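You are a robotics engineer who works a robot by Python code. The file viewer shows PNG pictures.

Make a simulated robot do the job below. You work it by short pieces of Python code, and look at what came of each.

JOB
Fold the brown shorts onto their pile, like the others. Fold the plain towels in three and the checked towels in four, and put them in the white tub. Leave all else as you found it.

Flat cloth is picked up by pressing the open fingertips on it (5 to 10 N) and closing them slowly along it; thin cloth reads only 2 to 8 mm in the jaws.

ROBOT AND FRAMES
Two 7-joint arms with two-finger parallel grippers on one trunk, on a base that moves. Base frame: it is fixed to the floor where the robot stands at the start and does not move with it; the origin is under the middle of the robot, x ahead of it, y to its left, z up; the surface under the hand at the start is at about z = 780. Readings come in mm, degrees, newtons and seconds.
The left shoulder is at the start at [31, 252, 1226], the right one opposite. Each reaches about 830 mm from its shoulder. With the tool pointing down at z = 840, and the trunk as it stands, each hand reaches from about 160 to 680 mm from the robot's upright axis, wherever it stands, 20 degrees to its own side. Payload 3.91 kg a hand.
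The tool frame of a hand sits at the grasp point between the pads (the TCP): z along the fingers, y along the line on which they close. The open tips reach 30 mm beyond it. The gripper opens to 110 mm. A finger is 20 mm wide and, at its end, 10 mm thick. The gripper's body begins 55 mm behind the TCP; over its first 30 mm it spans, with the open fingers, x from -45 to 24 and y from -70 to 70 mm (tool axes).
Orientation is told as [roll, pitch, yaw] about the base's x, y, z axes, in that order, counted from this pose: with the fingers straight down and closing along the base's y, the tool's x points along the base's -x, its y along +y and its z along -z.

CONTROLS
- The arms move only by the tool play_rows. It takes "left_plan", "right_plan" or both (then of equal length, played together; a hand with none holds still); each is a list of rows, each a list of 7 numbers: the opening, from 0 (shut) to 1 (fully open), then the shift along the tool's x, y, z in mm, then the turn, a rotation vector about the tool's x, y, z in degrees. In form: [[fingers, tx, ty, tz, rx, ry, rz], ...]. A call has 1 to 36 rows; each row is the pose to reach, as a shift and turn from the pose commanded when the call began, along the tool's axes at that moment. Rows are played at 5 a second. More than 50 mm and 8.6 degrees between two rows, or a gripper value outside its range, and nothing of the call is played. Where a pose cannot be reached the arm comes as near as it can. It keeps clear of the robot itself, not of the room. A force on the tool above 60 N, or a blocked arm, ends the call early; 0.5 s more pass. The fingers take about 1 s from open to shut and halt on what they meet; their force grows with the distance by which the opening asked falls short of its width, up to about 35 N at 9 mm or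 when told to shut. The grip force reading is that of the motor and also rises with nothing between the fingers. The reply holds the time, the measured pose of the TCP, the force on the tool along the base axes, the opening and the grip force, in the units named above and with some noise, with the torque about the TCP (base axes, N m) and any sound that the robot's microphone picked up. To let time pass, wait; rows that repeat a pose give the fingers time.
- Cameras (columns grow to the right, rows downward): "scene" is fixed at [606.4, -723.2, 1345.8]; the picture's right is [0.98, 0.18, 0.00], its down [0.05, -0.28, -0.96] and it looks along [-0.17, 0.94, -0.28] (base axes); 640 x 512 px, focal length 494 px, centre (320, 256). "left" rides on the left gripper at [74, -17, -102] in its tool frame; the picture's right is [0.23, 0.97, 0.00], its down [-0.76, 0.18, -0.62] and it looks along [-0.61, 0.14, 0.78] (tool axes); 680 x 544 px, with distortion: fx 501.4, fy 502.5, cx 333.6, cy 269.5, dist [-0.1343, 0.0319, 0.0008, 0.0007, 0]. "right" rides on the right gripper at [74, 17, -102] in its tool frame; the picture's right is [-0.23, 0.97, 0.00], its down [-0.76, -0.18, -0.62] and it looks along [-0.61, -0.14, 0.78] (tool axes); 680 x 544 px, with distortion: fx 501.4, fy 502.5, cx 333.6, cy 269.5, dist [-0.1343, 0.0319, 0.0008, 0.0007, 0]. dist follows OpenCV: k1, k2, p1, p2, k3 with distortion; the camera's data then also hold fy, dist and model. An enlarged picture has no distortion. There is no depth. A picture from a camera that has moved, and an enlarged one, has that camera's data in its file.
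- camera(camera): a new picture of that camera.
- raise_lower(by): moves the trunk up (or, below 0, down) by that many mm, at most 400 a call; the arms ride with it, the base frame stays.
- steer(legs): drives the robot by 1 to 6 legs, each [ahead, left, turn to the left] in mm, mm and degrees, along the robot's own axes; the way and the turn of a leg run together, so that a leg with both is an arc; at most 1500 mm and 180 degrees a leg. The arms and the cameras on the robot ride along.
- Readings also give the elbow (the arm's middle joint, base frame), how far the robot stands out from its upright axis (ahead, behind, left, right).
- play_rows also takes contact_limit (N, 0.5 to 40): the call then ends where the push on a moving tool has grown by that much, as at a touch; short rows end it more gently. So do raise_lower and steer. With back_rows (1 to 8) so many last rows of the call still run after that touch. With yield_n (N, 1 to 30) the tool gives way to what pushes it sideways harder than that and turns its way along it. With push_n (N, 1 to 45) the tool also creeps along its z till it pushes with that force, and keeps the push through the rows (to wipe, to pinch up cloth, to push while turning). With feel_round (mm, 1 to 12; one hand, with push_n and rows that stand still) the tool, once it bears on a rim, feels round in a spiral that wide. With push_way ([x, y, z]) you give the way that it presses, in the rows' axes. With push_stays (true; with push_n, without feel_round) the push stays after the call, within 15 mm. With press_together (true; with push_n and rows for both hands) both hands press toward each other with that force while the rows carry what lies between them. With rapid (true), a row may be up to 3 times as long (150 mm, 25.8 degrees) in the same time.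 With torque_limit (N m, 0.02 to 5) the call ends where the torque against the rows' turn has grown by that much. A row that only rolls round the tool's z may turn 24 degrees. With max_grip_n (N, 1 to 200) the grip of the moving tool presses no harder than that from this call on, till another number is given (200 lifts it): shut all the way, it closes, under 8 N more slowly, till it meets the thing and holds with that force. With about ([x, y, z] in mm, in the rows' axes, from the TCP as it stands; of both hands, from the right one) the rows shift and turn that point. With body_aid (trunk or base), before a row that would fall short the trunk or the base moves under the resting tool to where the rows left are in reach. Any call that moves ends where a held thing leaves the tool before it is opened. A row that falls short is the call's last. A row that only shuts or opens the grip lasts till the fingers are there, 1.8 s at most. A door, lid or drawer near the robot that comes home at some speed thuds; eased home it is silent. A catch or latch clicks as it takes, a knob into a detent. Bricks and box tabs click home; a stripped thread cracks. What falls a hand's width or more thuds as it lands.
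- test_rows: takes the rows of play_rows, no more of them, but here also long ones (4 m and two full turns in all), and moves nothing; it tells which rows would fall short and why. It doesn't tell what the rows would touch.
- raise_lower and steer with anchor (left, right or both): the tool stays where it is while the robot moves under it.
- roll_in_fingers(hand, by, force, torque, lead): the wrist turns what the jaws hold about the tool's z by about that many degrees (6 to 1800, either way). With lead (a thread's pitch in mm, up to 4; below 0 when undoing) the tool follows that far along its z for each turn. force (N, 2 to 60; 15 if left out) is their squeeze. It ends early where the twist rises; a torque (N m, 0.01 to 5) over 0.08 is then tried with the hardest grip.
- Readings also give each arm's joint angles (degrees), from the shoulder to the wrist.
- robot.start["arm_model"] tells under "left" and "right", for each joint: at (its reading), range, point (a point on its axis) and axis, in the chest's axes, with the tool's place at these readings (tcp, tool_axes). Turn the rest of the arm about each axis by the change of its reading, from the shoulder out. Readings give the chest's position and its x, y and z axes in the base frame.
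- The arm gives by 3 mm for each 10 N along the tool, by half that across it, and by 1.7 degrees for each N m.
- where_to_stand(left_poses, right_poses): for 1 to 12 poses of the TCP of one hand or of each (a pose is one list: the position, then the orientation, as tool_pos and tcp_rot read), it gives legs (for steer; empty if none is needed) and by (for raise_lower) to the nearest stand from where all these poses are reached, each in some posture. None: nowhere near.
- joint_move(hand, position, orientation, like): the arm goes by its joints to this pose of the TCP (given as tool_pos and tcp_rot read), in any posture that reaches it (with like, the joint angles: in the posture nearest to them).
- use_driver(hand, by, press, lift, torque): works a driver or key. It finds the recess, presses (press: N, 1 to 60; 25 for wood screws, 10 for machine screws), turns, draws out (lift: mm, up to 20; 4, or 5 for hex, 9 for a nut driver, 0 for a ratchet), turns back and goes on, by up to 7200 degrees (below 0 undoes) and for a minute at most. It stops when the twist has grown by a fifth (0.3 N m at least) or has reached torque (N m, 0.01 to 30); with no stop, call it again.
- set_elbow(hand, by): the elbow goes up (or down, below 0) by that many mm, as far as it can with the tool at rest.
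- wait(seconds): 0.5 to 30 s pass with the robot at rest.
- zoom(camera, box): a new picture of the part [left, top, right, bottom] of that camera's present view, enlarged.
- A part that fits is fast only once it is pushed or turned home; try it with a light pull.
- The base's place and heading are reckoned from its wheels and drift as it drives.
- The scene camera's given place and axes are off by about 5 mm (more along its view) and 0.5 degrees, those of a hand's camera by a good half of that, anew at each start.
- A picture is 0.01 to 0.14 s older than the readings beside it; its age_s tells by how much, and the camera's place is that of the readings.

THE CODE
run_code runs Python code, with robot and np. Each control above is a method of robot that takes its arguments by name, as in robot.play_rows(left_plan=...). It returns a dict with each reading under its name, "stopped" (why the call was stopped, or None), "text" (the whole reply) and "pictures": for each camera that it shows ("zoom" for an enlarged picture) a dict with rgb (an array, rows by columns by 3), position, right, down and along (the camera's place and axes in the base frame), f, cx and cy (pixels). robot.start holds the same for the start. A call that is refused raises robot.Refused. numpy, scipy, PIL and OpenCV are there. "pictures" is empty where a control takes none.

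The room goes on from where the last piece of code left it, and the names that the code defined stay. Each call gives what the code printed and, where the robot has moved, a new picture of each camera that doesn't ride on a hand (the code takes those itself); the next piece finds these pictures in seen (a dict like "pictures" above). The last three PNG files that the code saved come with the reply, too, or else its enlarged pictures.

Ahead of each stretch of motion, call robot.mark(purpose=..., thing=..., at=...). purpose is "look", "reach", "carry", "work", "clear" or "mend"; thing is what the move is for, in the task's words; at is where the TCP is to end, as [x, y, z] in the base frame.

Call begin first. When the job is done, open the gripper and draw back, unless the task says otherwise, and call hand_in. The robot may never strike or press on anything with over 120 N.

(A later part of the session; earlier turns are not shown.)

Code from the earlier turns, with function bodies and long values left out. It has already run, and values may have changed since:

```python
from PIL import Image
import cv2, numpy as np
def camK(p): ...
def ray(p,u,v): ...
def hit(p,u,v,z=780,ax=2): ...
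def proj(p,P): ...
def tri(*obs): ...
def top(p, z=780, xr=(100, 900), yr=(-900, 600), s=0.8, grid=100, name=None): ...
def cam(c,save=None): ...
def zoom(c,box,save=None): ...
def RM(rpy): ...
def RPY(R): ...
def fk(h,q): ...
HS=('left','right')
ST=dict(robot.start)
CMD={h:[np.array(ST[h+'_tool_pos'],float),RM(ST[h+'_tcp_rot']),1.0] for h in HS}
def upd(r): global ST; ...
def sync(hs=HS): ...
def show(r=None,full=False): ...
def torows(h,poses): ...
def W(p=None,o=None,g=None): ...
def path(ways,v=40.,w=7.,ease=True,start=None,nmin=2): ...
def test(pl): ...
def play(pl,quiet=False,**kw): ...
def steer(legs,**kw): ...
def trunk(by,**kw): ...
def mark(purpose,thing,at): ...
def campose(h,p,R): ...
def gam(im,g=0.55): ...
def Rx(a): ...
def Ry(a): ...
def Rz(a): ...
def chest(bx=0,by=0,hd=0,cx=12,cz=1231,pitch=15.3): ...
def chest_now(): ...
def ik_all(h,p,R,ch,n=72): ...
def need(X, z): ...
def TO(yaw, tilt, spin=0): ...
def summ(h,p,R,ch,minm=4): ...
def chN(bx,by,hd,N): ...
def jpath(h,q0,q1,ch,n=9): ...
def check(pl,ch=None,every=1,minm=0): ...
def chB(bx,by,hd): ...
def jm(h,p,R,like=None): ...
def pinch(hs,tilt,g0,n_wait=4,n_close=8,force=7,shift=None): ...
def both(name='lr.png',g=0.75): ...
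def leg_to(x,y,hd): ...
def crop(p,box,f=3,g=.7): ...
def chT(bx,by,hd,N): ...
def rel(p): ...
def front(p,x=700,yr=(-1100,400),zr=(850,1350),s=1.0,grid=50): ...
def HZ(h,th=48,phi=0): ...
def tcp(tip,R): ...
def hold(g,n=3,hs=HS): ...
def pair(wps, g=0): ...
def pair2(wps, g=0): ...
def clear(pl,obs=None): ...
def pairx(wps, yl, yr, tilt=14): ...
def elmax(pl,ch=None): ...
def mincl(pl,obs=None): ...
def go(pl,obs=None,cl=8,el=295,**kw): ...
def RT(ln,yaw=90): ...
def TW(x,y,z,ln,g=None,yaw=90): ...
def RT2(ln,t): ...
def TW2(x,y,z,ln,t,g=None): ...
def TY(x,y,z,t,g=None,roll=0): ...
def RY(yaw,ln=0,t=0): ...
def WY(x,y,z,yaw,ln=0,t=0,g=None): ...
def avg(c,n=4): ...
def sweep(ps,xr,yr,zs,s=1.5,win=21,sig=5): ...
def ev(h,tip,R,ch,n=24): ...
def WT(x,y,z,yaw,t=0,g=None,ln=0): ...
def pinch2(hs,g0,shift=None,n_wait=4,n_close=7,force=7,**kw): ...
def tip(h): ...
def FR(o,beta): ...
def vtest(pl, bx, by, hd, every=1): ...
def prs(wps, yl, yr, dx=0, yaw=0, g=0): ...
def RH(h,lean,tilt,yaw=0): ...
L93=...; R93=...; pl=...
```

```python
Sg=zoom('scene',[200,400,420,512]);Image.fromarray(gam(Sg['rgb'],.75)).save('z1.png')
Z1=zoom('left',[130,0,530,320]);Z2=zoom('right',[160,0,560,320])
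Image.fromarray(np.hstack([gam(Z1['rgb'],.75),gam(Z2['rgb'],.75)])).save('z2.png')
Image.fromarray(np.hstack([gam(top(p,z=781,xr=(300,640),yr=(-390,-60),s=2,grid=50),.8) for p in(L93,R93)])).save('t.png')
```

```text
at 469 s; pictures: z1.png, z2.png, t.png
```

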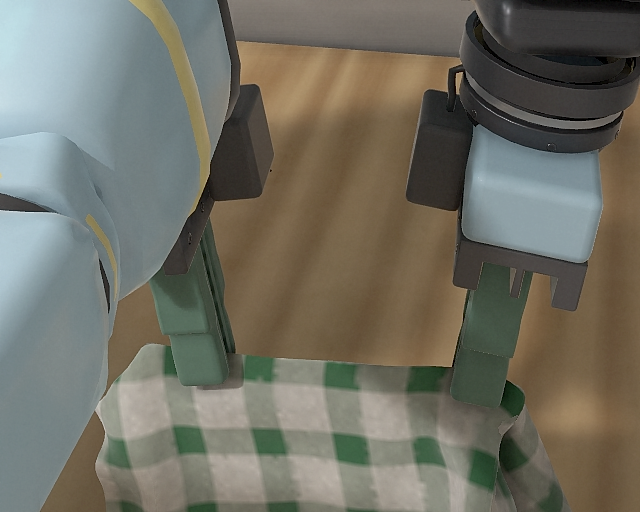

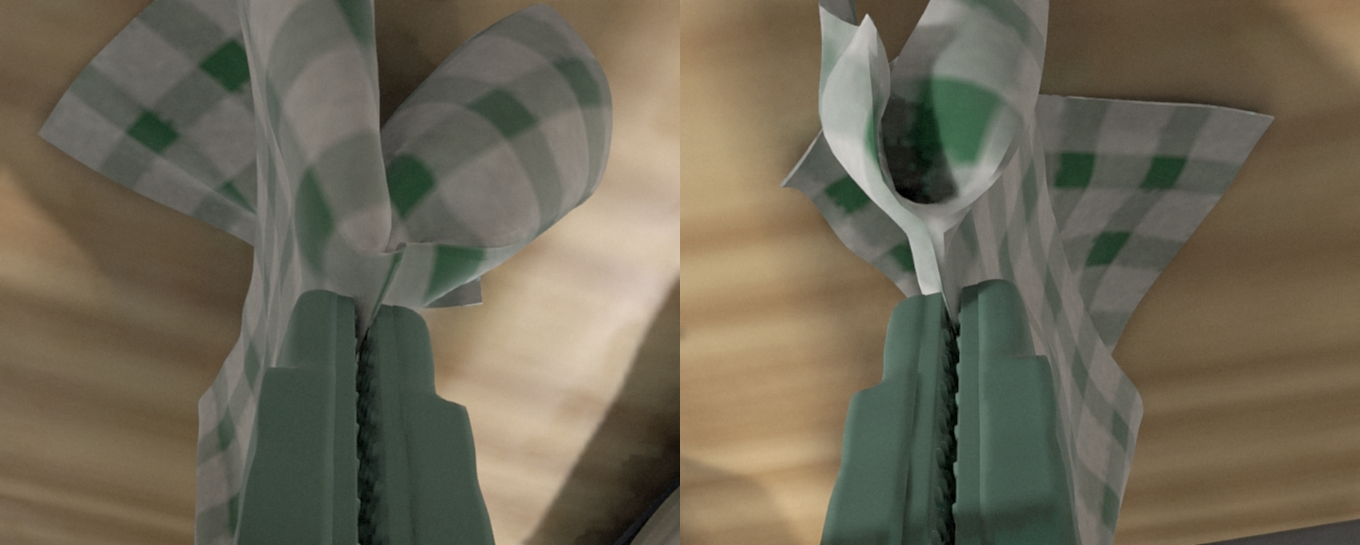

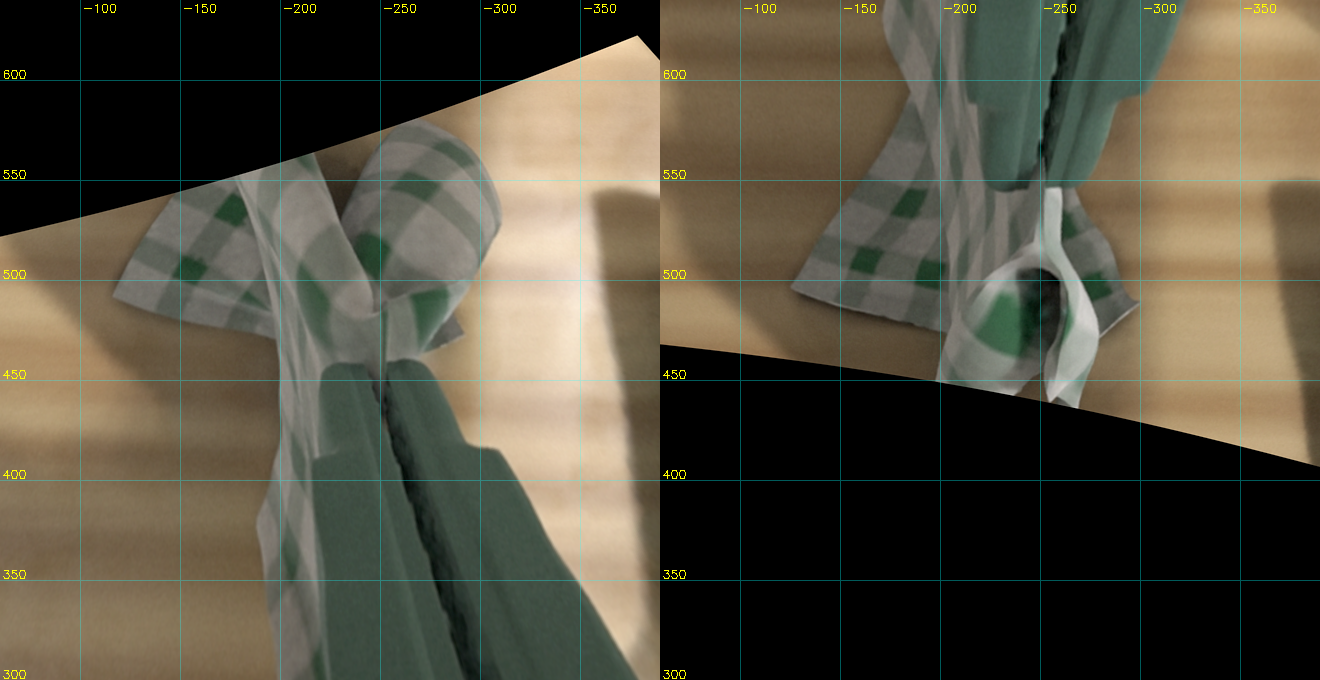

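```python
def row(wps,sp,tl=10,tr=10,g=0):
    # (x,y,z of the left tip, direction to the right tip, lean along the pair's forward axis[, g])
    out={'left':[],'right':[]}
    for w in wps:
        x,y,z,th,ln=w[:5];gg=w[5] if len(w)>5 else g
        Rb=Rz(np.radians(th+90))
        for h,P,a,t in(('left',np.array([x,y,z]),-90,tl),('right',np.array([x,y,z+2])+Rb@[0,-sp,0],90,tr)):
            R=Rb@Ry(np.radians(-ln))@TO(a,t);out[h].append(W(tcp(P,R),R,gg))
    return out
mark('mend','green checked towel',[660,-308,840])
pl=path(row([(565,-208,935,215,0),(570,-198,925,250,4),(582,-192,895,270,8),(662,-188,815,270,10)],113),v=24)
check(pl,every=3)
if go(pl):
    L94,R94=both(g=0.85)
```

```text
left outermost elbow y / joint margin: 51/32 64/34 83/36 105/37 121/42 118/46 89/45 82/44
right outermost elbow y / joint margin: -545/33 -585/30 -614/31 -631/36 -628/40 -611/43 -582/40 -576/39
TEST 20 rows: every row is in reach
elbow max y 121 clearance 34
!! off left 4.5 0.2
!! off right 4.6 0.1
stopped: None
L [656.2, -183.1, 839.7] [10.3, -9.9, -91.9] F [0.9, -1.7, -0.4] w 2.0 g 34.8 q [102, 21, -80, 76, 72, -76, -37] el [417, 80, 1034]
R [657.6, -307.1, 841.6] [-10.2, -9.9, 91.7] F [1.0, -0.2, 0.0] w 2.0 g 34.7 q [105, 16, -85, 71, 75, -73, -35] el [427, -576, 1048]
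t 473.8 base [40.7, -264.8, -0.2] chest [90.0, -263.1, 1130.0] pitch 28.2 out [660.0, 300.0, 420.0, 380.0] trunk [-385.0, 129.0]
at 474 s; pictures: scene, lr.png
```

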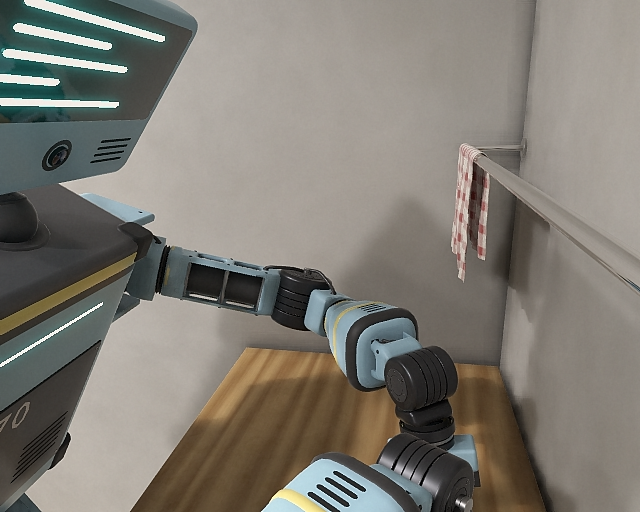

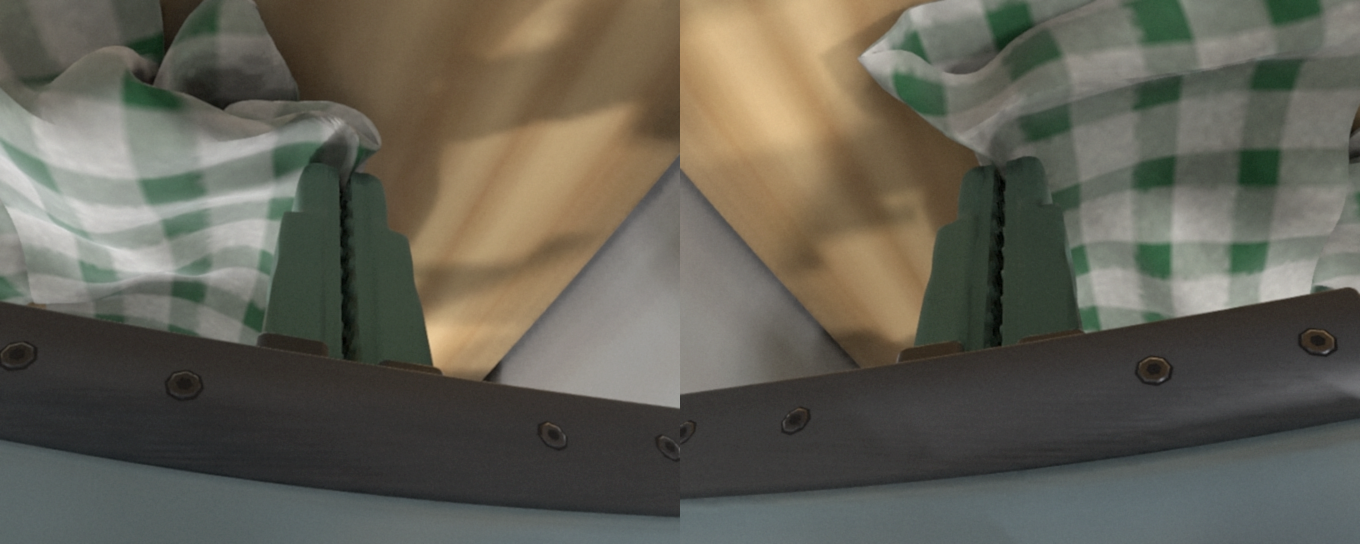

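```python
pl=path({'left':[WT(664,-188,817,-90,10,0.22,-8),WT(655,-175,860,-90,10,0.3,-4),WT(520,-120,900,-90,10,0.3)],
         'right':[WT(664,-301,819,90,10,0.22,-8),WT(655,-305,860,90,10,0.3,-4),WT(520,-315,900,90,10,0.3)]},v=32)
if go(pl):
    L95,R95=both(g=0.85)
    Image.fromarray(np.hstack([gam(top(p,z=782,xr=(400,720),yr=(-400,-60),s=2,grid=50),.8) for p in(L95,R95)])).save('t.png')
```

```text
TEST 9 rows: every row is in reach
elbow max y 190 clearance 33
stopped: None
L [520.2, -114.4, 930.0] [0.3, -10.0, -89.8] F [1.5, -1.7, -1.4] w 32.3 g 0.1 q [106, 41, -75, 110, 87, -90, -22] el [373, 186, 1071]
R [519.8, -320.1, 930.2] [-0.1, -10.1, 89.9] F [1.1, -0.2, 0.1] w 33.0 g 0.0 q [110, 27, -80, 104, 87, -88, -14] el [414, -641, 1081]
t 476.3 base [40.7, -264.8, -0.2] chest [90.0, -263.0, 1130.2] pitch 28.2 out [540.0, 300.0, 520.0, 440.0] trunk [-385.0, 129.0]
at 476 s; pictures: scene, lr.png, t.png
```

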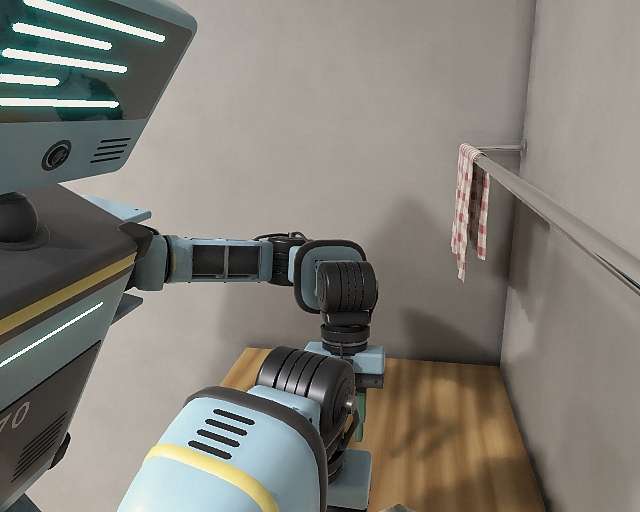

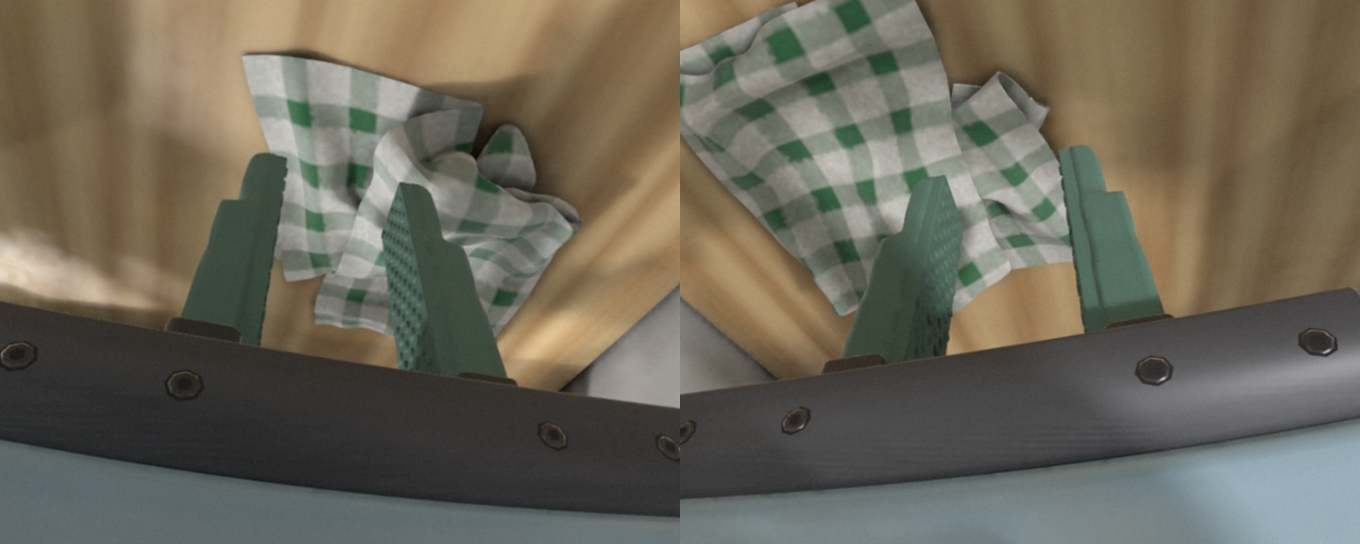

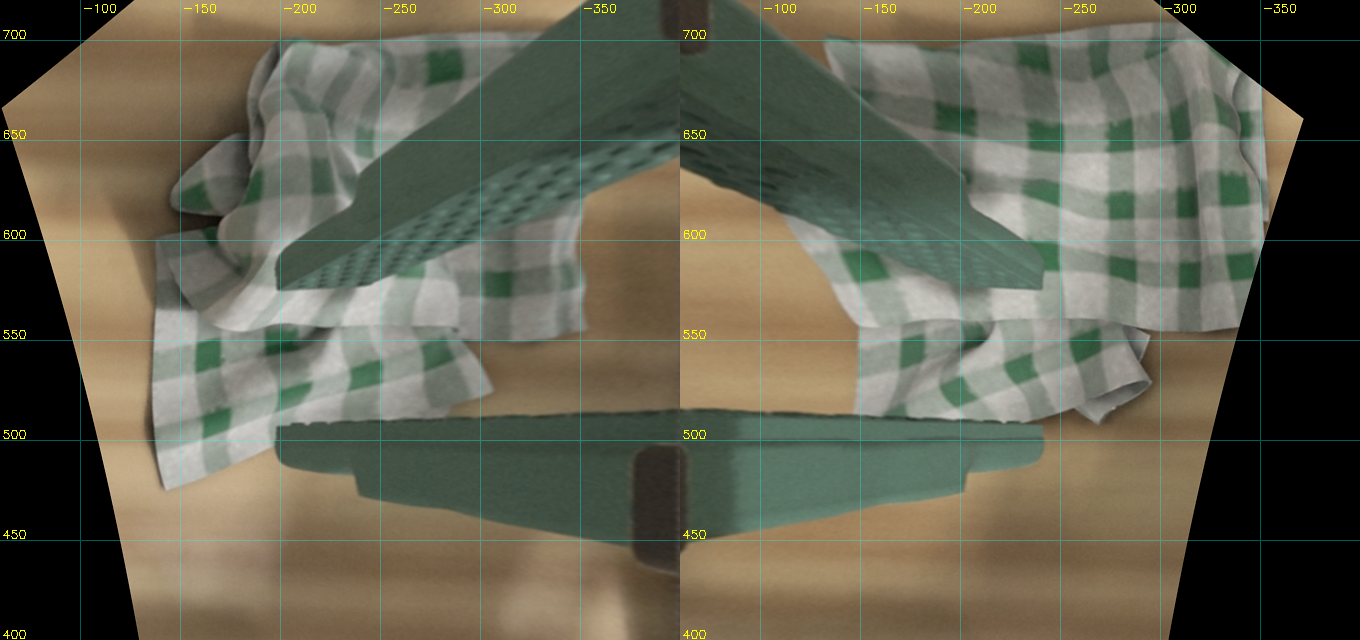

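```python
Z1=zoom('right',[250,40,410,168]);Image.fromarray(gam(Z1['rgb'],.7)).resize((1020,816),Image.LANCZOS).save('z1.png')
Z2=zoom('left',[225,30,605,334]);Image.fromarray(gam(Z2['rgb'],.8)).resize((1020,816),Image.LANCZOS).save('z2.png')
Z3=zoom('right',[0,0,420,336]);Image.fromarray(gam(Z3['rgb'],.8)).resize((1020,816),Image.LANCZOS).save('z3.png')
```

```text
at 476 s; pictures: z1.png, z2.png, z3.png
```

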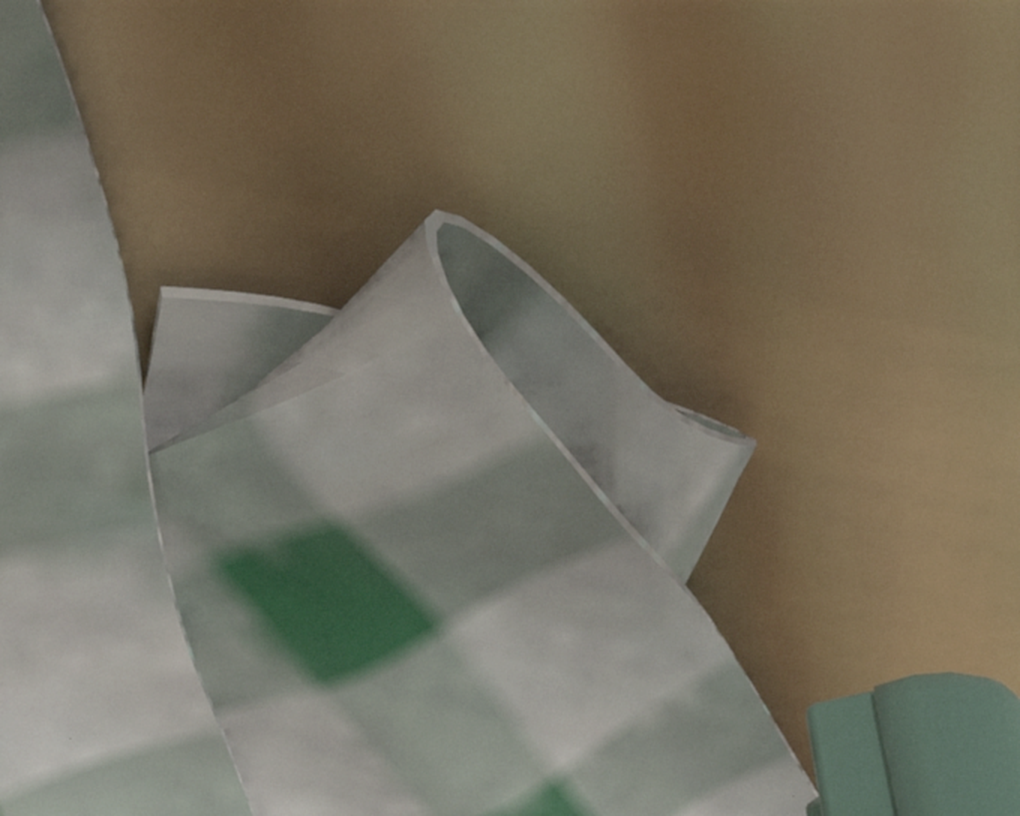

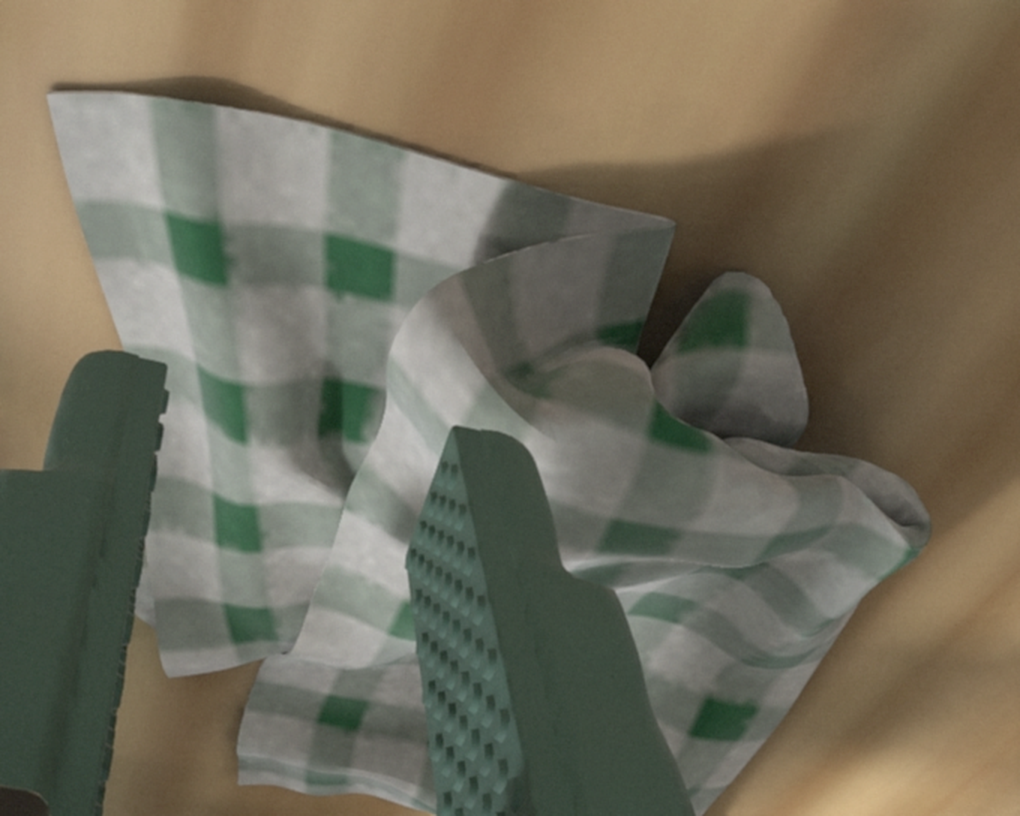

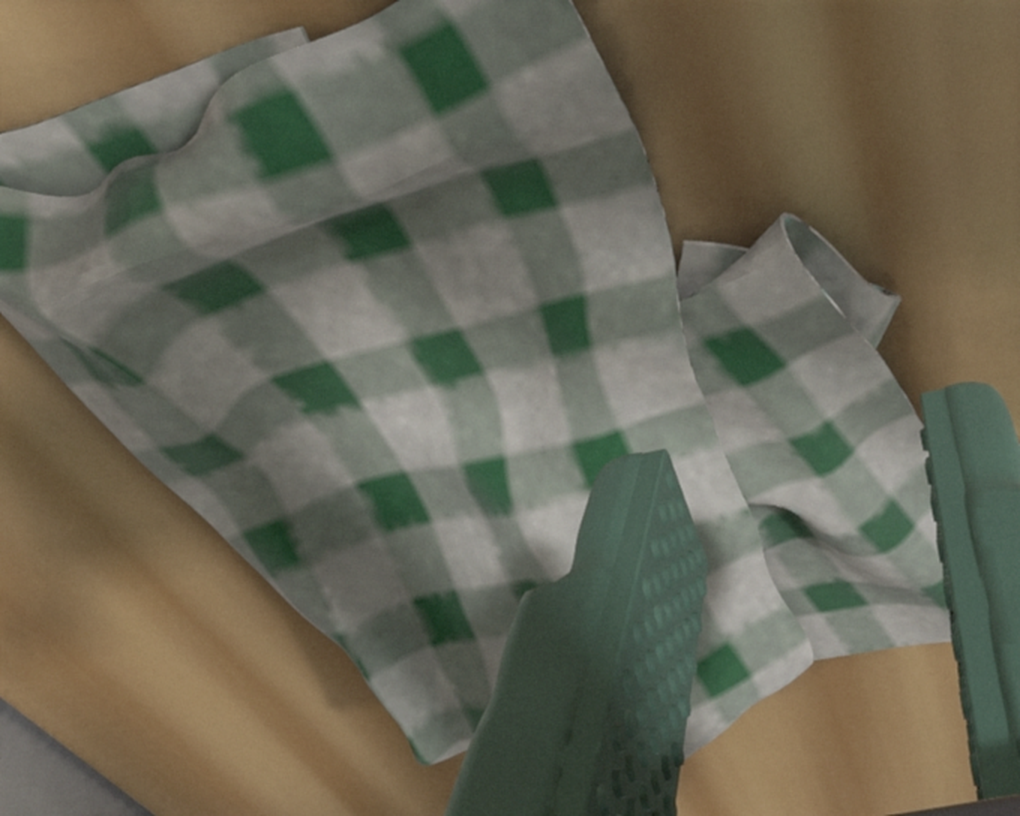

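```python
pl=path({'left':[WT(511,-158,835,-78,12,0.3),WT(509.5,-162,789,-78,12,0.3)]},v=30)
if go(pl,quiet=True):
    pinch2(['left'],0.3,shift={'left':[4,1,0]})
    L96=cam('left','l.png');print([k for k in ST if 'left' in k])
    pl=path({'left':[WT(508,-155,795,-77,12,0),WT(470,-95,800,-72,12,0),WT(415,-75,797,-65,12,0)],'right':[WT(520,-315,900,90,10,0.3),WT(520,-305,895,98,10,0.3),WT(520,-290,885,112,10,0.3)]},v=18)
    if go(pl):
        L97,R97=both(g=0.85)
        Image.fromarray(np.hstack([gam(top(p,z=781,xr=(360,680),yr=(-380,-40),s=2,grid=50),.8) for p in(L97,R97)])).save('t.png')
```

```text
TEST 7 rows: every row is in reach
elbow max y 187 clearance 85
stopped: None
L [512.3, -155.2, 809.7] [-0.1, -12.1, -77.8] F [-1.2, -1.1, 7.0] w 2.0 g 35.1 q [94, 36, -82, 107, 72, -77, -8] el [371, 162, 1009]
R [519.4, -320.0, 930.5] [0.0, -10.1, 90.0] F [0.7, -0.3, -0.1] w 33.0 g 0.0 q [110, 27, -80, 104, 87, -88, -14] el [414, -641, 1082]
t 482.0 base [40.7, -264.8, -0.2] chest [88.8, -263.3, 1130.8] pitch 28.1 out [540.0, 300.0, 490.0, 440.0] trunk [-385.0, 129.0]
['left_tool_pos', 'left_tcp_rot', 'left_force', 'left_ft_torque', 'left_width', 'left_grasp_force', 'left_joint angles', 'left_elbow', 'trunk travel left (down, up)', "left joints allow a turn about the tool's z of", 'left hand out of reach, approached as far as the arm can', 'the left forearm leant on something, up to 23 N', 'stopped in row 2 (left hand)', 'the left forearm leant on something, up to 7 N', 'left_mean force']
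TEST 11 rows: every row is in reach
elbow max y 256 clearance 83
stopped: None
L [411.9, -69.3, 823.3] [-0.2, -12.0, -64.7] F [1.0, -1.1, -1.0] w 2.0 g 35.2 q [88, 58, -80, 133, 66, -78, 10] el [285, 255, 1024]
R [521.7, -294.1, 915.0] [0.1, -10.2, 112.2] F [0.9, -0.1, -0.5] w 33.0 g 0.0 q [109, 22, -82, 97, 89, -88, -38] el [423, -612, 1076]
t 484.7 base [40.7, -264.8, -0.2] chest [89.5, -262.9, 1131.1] pitch 28.1 out [550.0, 300.0, 580.0, 410.0] trunk [-385.0, 129.0]
at 485 s; pictures: scene, l.png, lr.png, t.png
```

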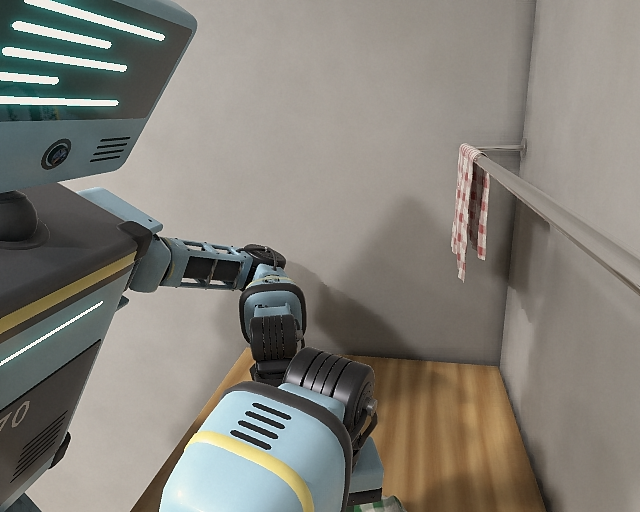

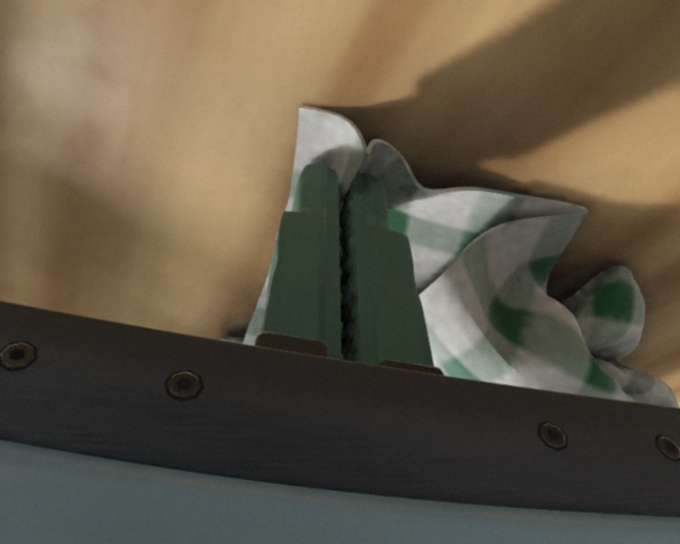

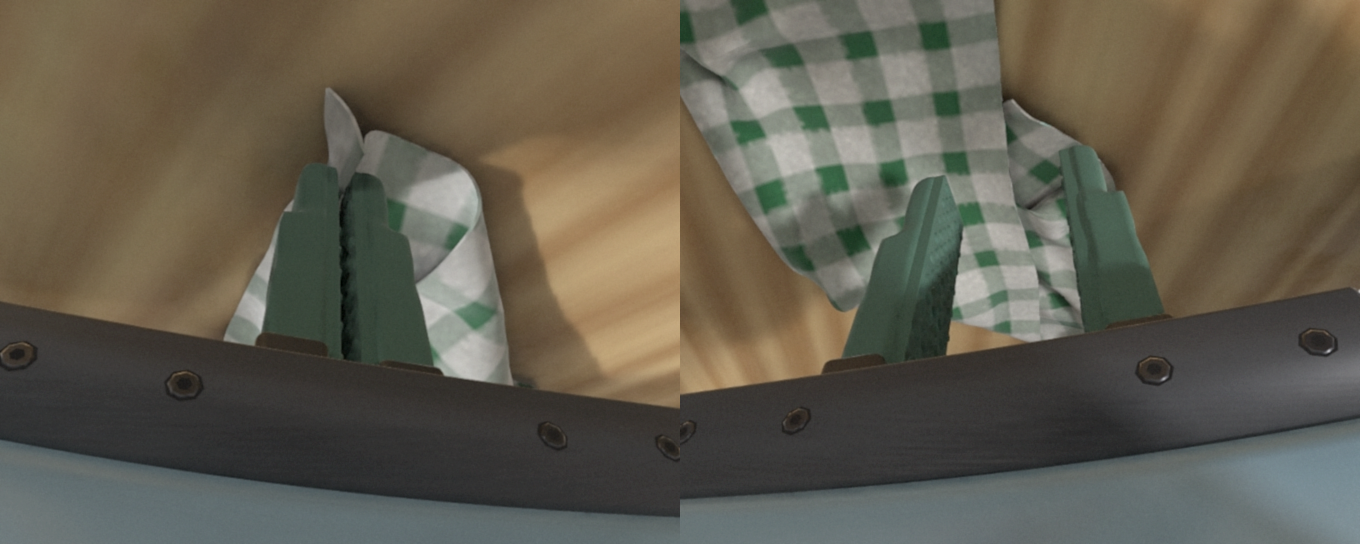

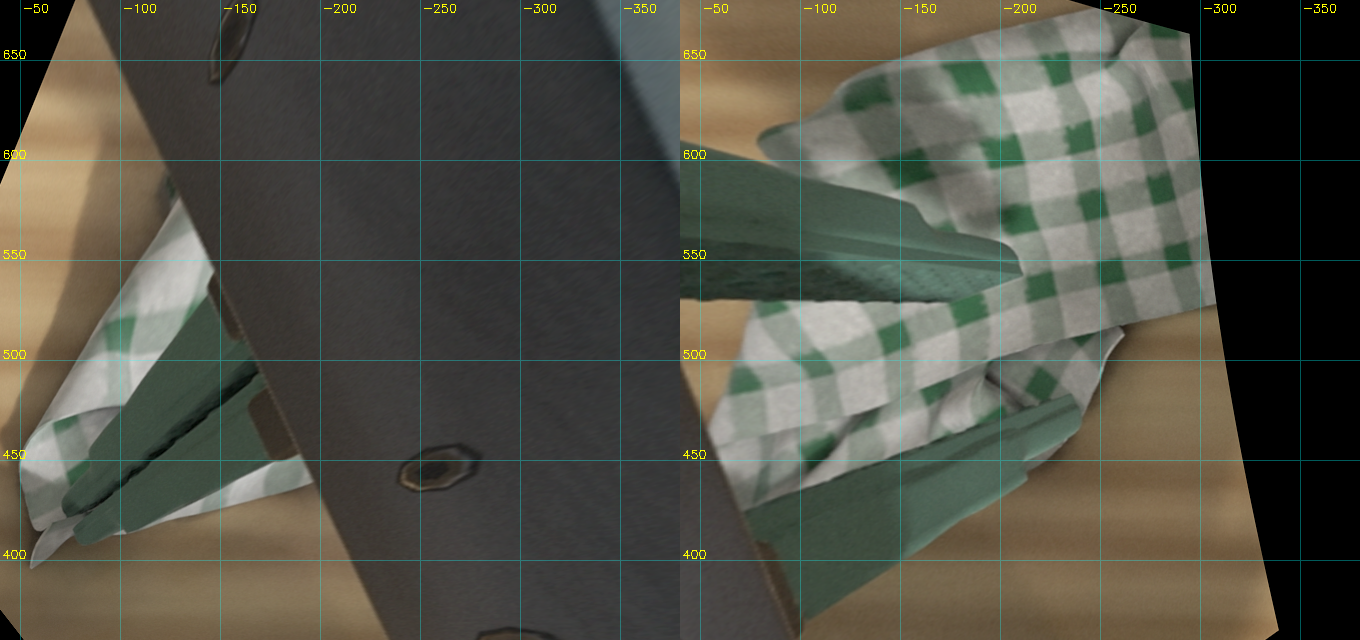

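```python
Z1=zoom('right',[270,80,470,240]);Image.fromarray(gam(Z1['rgb'],.7)).resize((1020,816),Image.LANCZOS).save('z1.png')
Image.fromarray(gam(top(Z1,z=781,xr=(420,560),yr=(-290,-140),s=6,grid=20),.7)).save('t.png')
```

```text
at 485 s; pictures: z1.png, t.png
```

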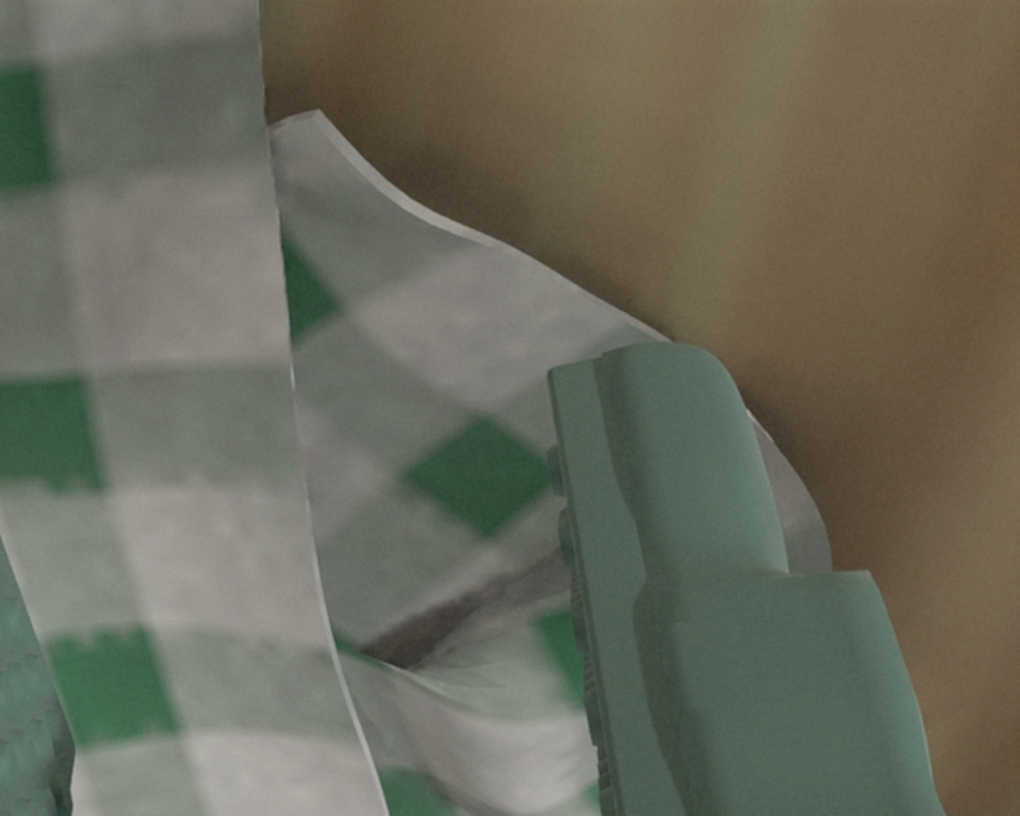

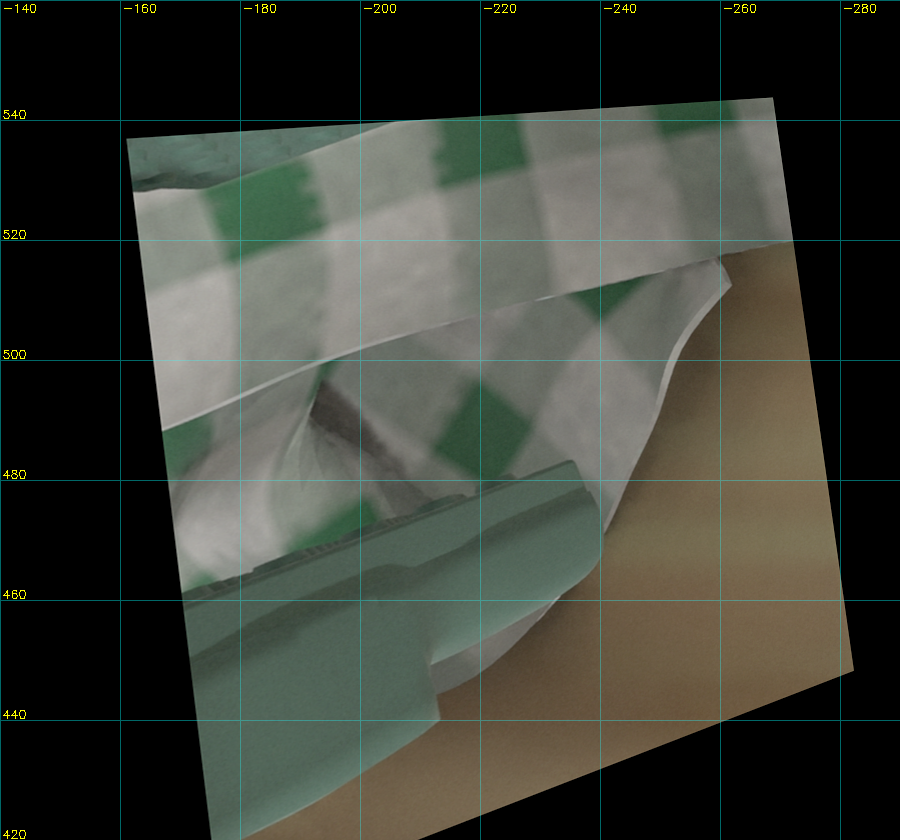

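```python
pl=path({'right':[WT(492,-238,845,160,4,0.24),WT(486,-228,815,170,2,0.24),WT(486,-228,793,170,2,0.24)]},v=28)
check(pl,every=2)
if go(pl,quiet=True):
    R98=cam('right');Image.fromarray(gam(R98['rgb'],.7)).save('r.png')
    Image.fromarray(gam(top(R98,z=784,xr=(420,560),yr=(-290,-140),s=5,grid=20),.7)).save('t.png');show()
```

```text
right outermost elbow y / joint margin: -610/43 -593/40 -574/37 -557/34 -540/32 -531/30 -530/30
TEST 12 rows: every row is in reach
elbow max y -999 clearance 95
L [412.3, -68.7, 823.0] [-0.2, -12.0, -64.7] F [1.3, -1.7, -1.1] w 2.0 g 35.0 q [89, 58, -81, 133, 66, -77, 10] el [287, 255, 1027]
R [487.0, -227.9, 823.0] [0.1, -2.0, 169.8] F [1.0, -0.1, -0.2] w 27.2 g 0.0 q [105, 8, -93, 91, 79, -86, -86] el [431, -530, 1043]
t 487.5 base [40.7, -264.8, -0.2] chest [89.6, -263.0, 1130.2] pitch 28.2 out [550.0, 300.0, 580.0, 320.0] trunk [-385.0, 129.0]
at 488 s; pictures: scene, r.png, t.png
```

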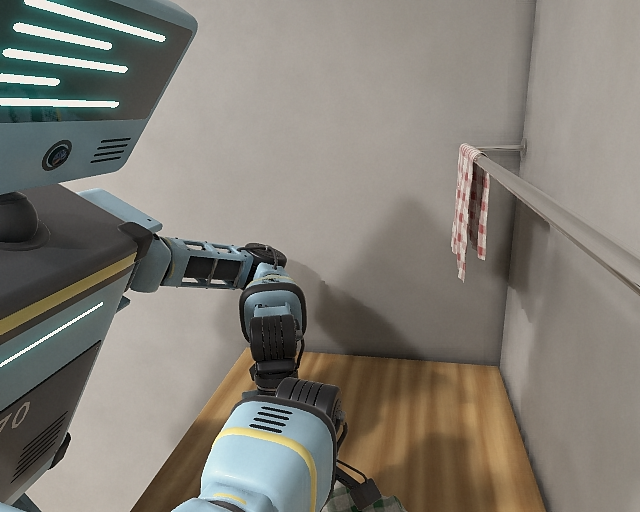

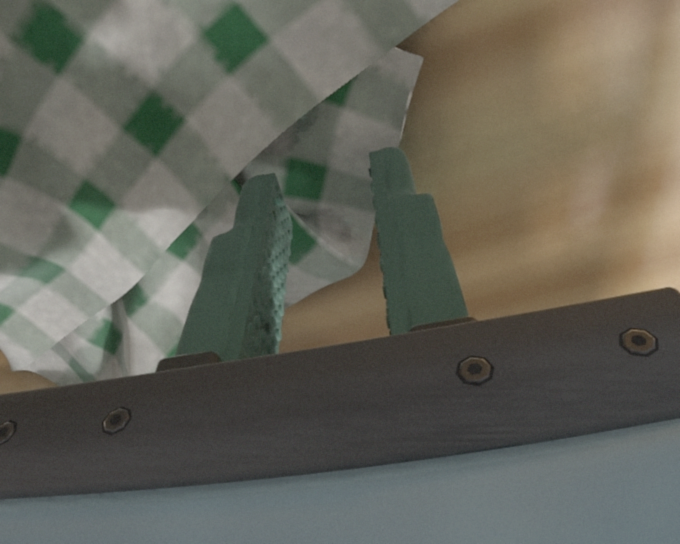

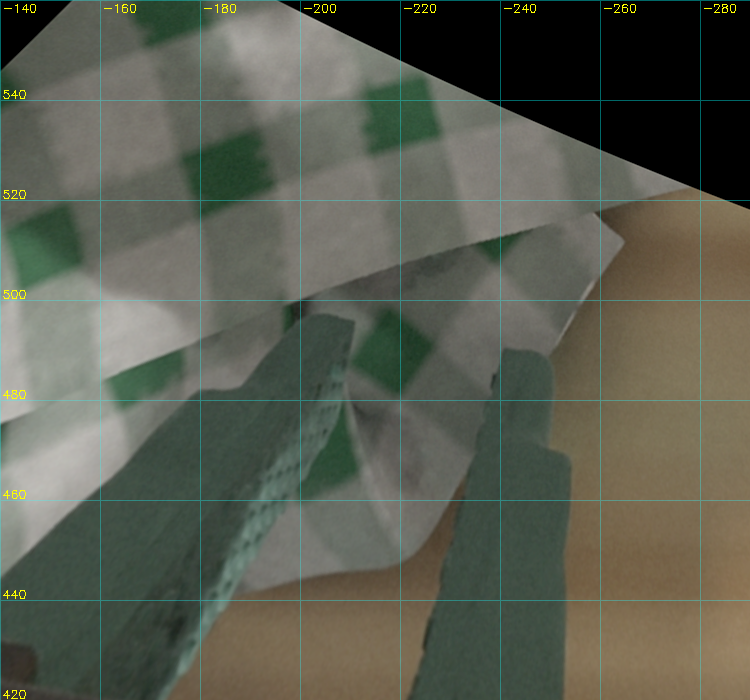

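```python
CMD['right'][0]=CMD['right'][0]+[0,1.5,0]
pinch2(['right'],0.24,n_close=6)
L99,R99=both(g=0.8);print(tip('left'),tip('right'))
```

```text
stopped: None
L [412.1, -69.0, 823.0] [-0.1, -12.0, -64.7] F [1.6, -2.1, -1.1] w 2.0 g 35.2 q [89, 58, -81, 133, 66, -77, 10] el [287, 255, 1027]
R [486.8, -227.0, 812.0] [-0.2, -1.8, 170.1] F [0.0, 0.3, 6.9] w 0.0 g 27.0 q [104, 7, -93, 90, 78, -85, -87] el [430, -529, 1036]
t 491.7 base [40.7, -264.8, -0.2] chest [89.3, -263.1, 1130.3] pitch 28.1 out [550.0, 300.0, 580.0, 320.0] trunk [-385.0, 129.0]
[415. -75. 797.] [ 485.8 -226.8  782. ]
at 492 s; pictures: scene, lr.png
```

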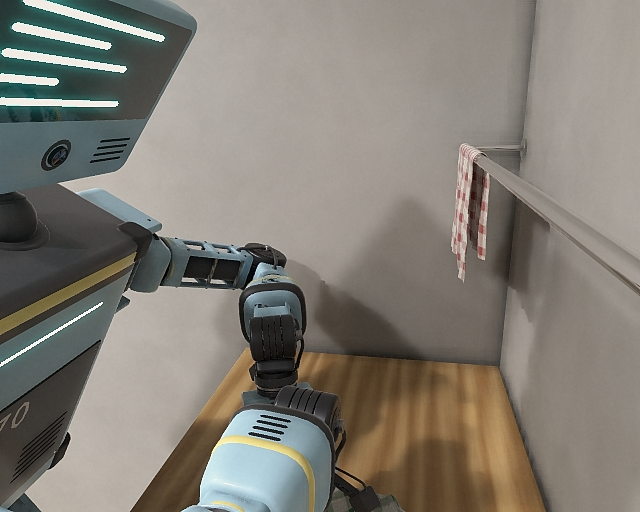

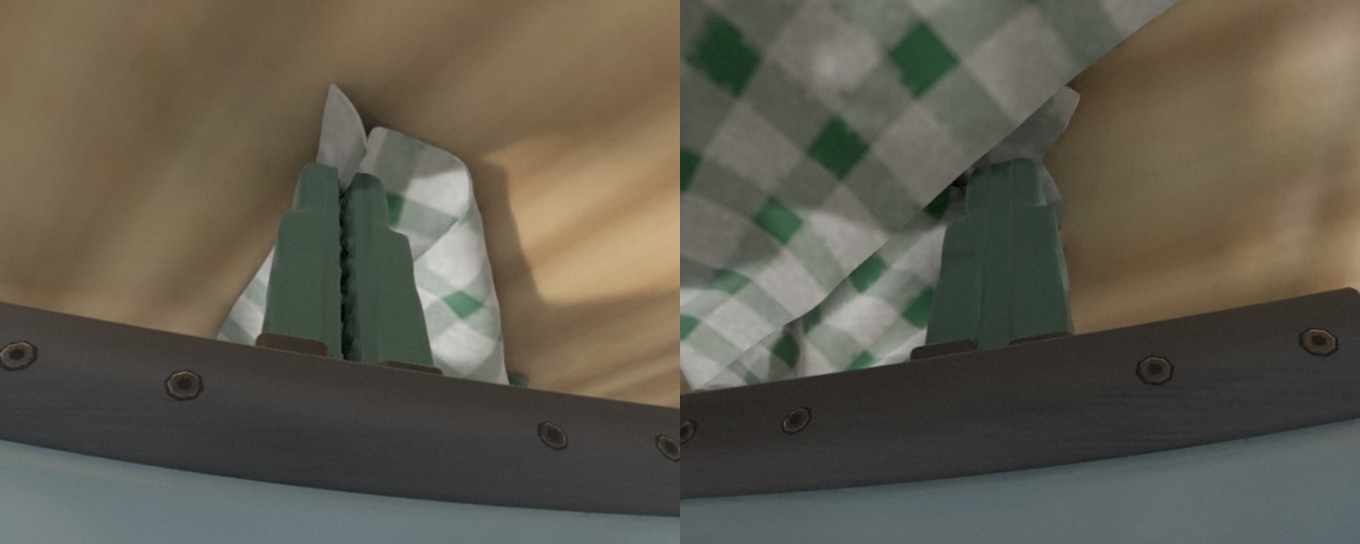

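```python
pl=path({'right':[WT(486,-227,800,170,2,0.05),WT(484,-228,818,170,2,0.34)]},v=15,ease=False)
go(pl)
R100=cam('right');Image.fromarray(gam(R100['rgb'],.7)).save('r.png')
Image.fromarray(gam(top(R100,z=783,xr=(400,560),yr=(-290,-120),s=5,grid=20),.7)).save('t.png')
```

```text
TEST 3 rows: every row is in reach
elbow max y -999 clearance 96
stopped: None
L [412.3, -68.8, 823.1] [-0.1, -12.0, -64.7] F [1.2, -1.5, -0.7] w 2.0 g 35.3 q [89, 58, -81, 133, 66, -77, 10] el [287, 255, 1027]
R [484.4, -229.0, 844.8] [-0.1, -2.3, 170.1] F [0.7, -0.2, -0.2] w 37.1 g 0.0 q [106, 8, -91, 92, 80, -88, -86] el [433, -533, 1051]
t 492.7 base [40.7, -264.8, -0.2] chest [89.6, -263.1, 1130.2] pitch 28.2 out [540.0, 300.0, 580.0, 320.0] trunk [-385.0, 129.0]
at 493 s; pictures: scene, r.png, t.png
```

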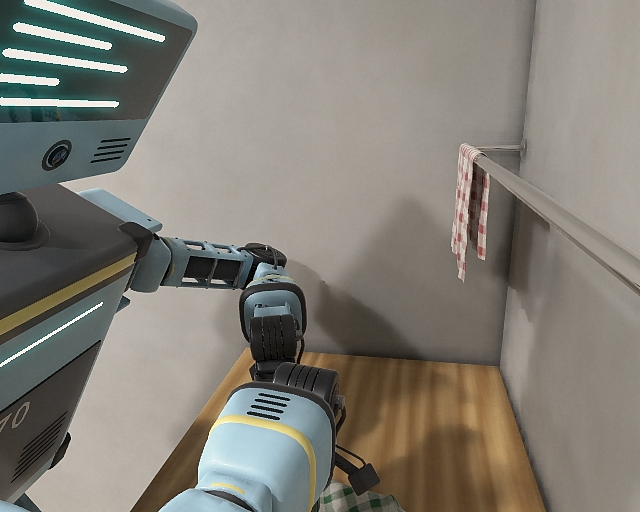

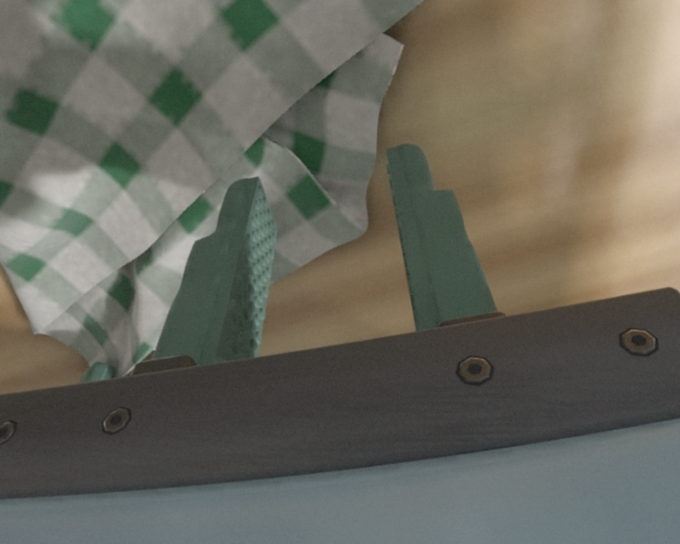

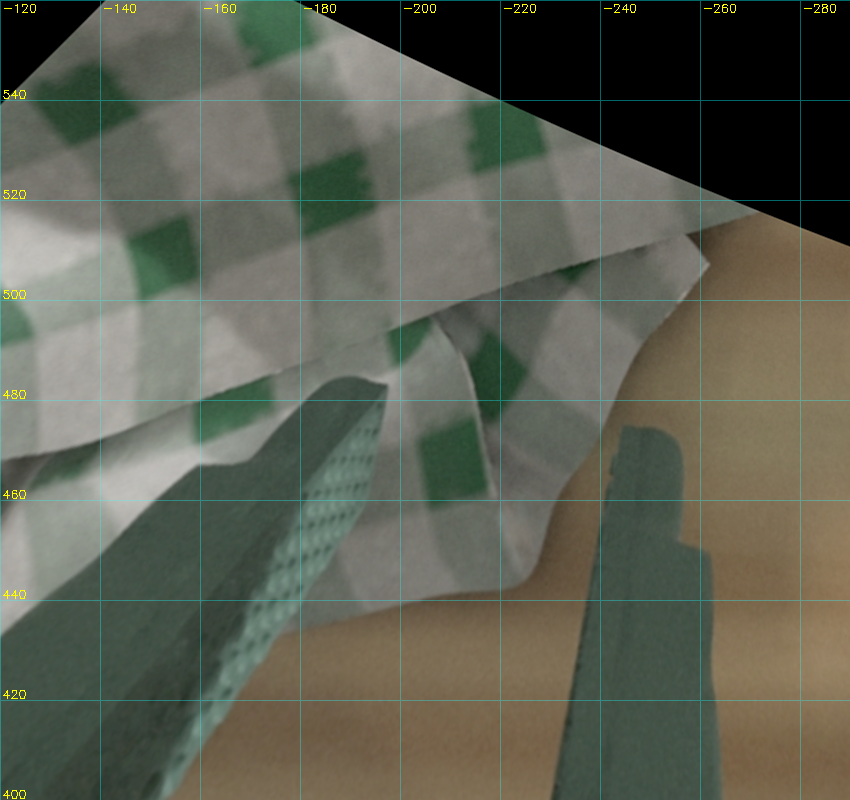

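```python
pl=path({'right':[WT(487,-233,803,160,2,0.05),WT(488,-233,788,155,2,0.0)]},v=15,ease=False)
if go(pl,quiet=True):
    p,R,_=CMD['right']
    rows=[(p,R,0)]*3+[(p+np.array([-32,-27,0])*(i+1)/6,TO(155-25*(i+1)/6,2),0) for i in range(6)]
    play({'right':rows},push_n=4,push_way=(R.T@[0,0,-1]).tolist());CMD['right'][1]=TO(130,2)
    pl=path({'right':[WT(456,-260,805,130,2,0.05),WT(462,-262,840,122,8,0.32)]},v=20,ease=False)
    go(pl)
    R101=cam('right');Image.fromarray(gam(R101['rgb'],.7)).save('r.png')
    Image.fromarray(gam(top(R101,z=783,xr=(400,560),yr=(-320,-150),s=5,grid=20),.7)).save('t.png')
```

```text
TEST 3 rows: every row is in reach
elbow max y -999 clearance 90
stopped: None
L [412.2, -68.7, 823.0] [-0.1, -12.0, -64.7] F [1.0, -1.1, -1.2] w 2.0 g 35.1 q [89, 58, -81, 133, 66, -77, 10] el [287, 255, 1027]
R [457.3, -261.5, 812.1] [-0.5, -1.9, 130.2] F [1.1, 0.9, 3.8] w 0.0 g 27.0 q [100, 15, -90, 102, 72, -88, -43] el [419, -573, 1016]
t 496.0 base [40.7, -264.8, -0.2] chest [89.4, -263.1, 1130.3] pitch 28.1 out [480.0, 300.0, 580.0, 360.0] trunk [-385.0, 129.0]
TEST 3 rows: every row is in reach
elbow max y -999 clearance 93
stopped: None
L [412.3, -68.8, 823.0] [-0.1, -12.0, -64.7] F [1.1, -1.2, -0.6] w 2.0 g 34.7 q [89, 58, -81, 133, 66, -77, 10] el [287, 255, 1027]
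R [463.5, -266.0, 867.8] [0.2, -8.2, 122.4] F [0.9, -0.3, -0.5] w 35.4 g 0.1 q [101, 18, -82, 104, 80, -90, -38] el [420, -590, 1031]
t 497.1 base [40.7, -264.8, -0.2] chest [89.6, -263.2, 1130.2] pitch 28.2 out [490.0, 300.0, 580.0, 380.0] trunk [-385.0, 129.0]
at 497 s; pictures: scene, r.png, t.png
```

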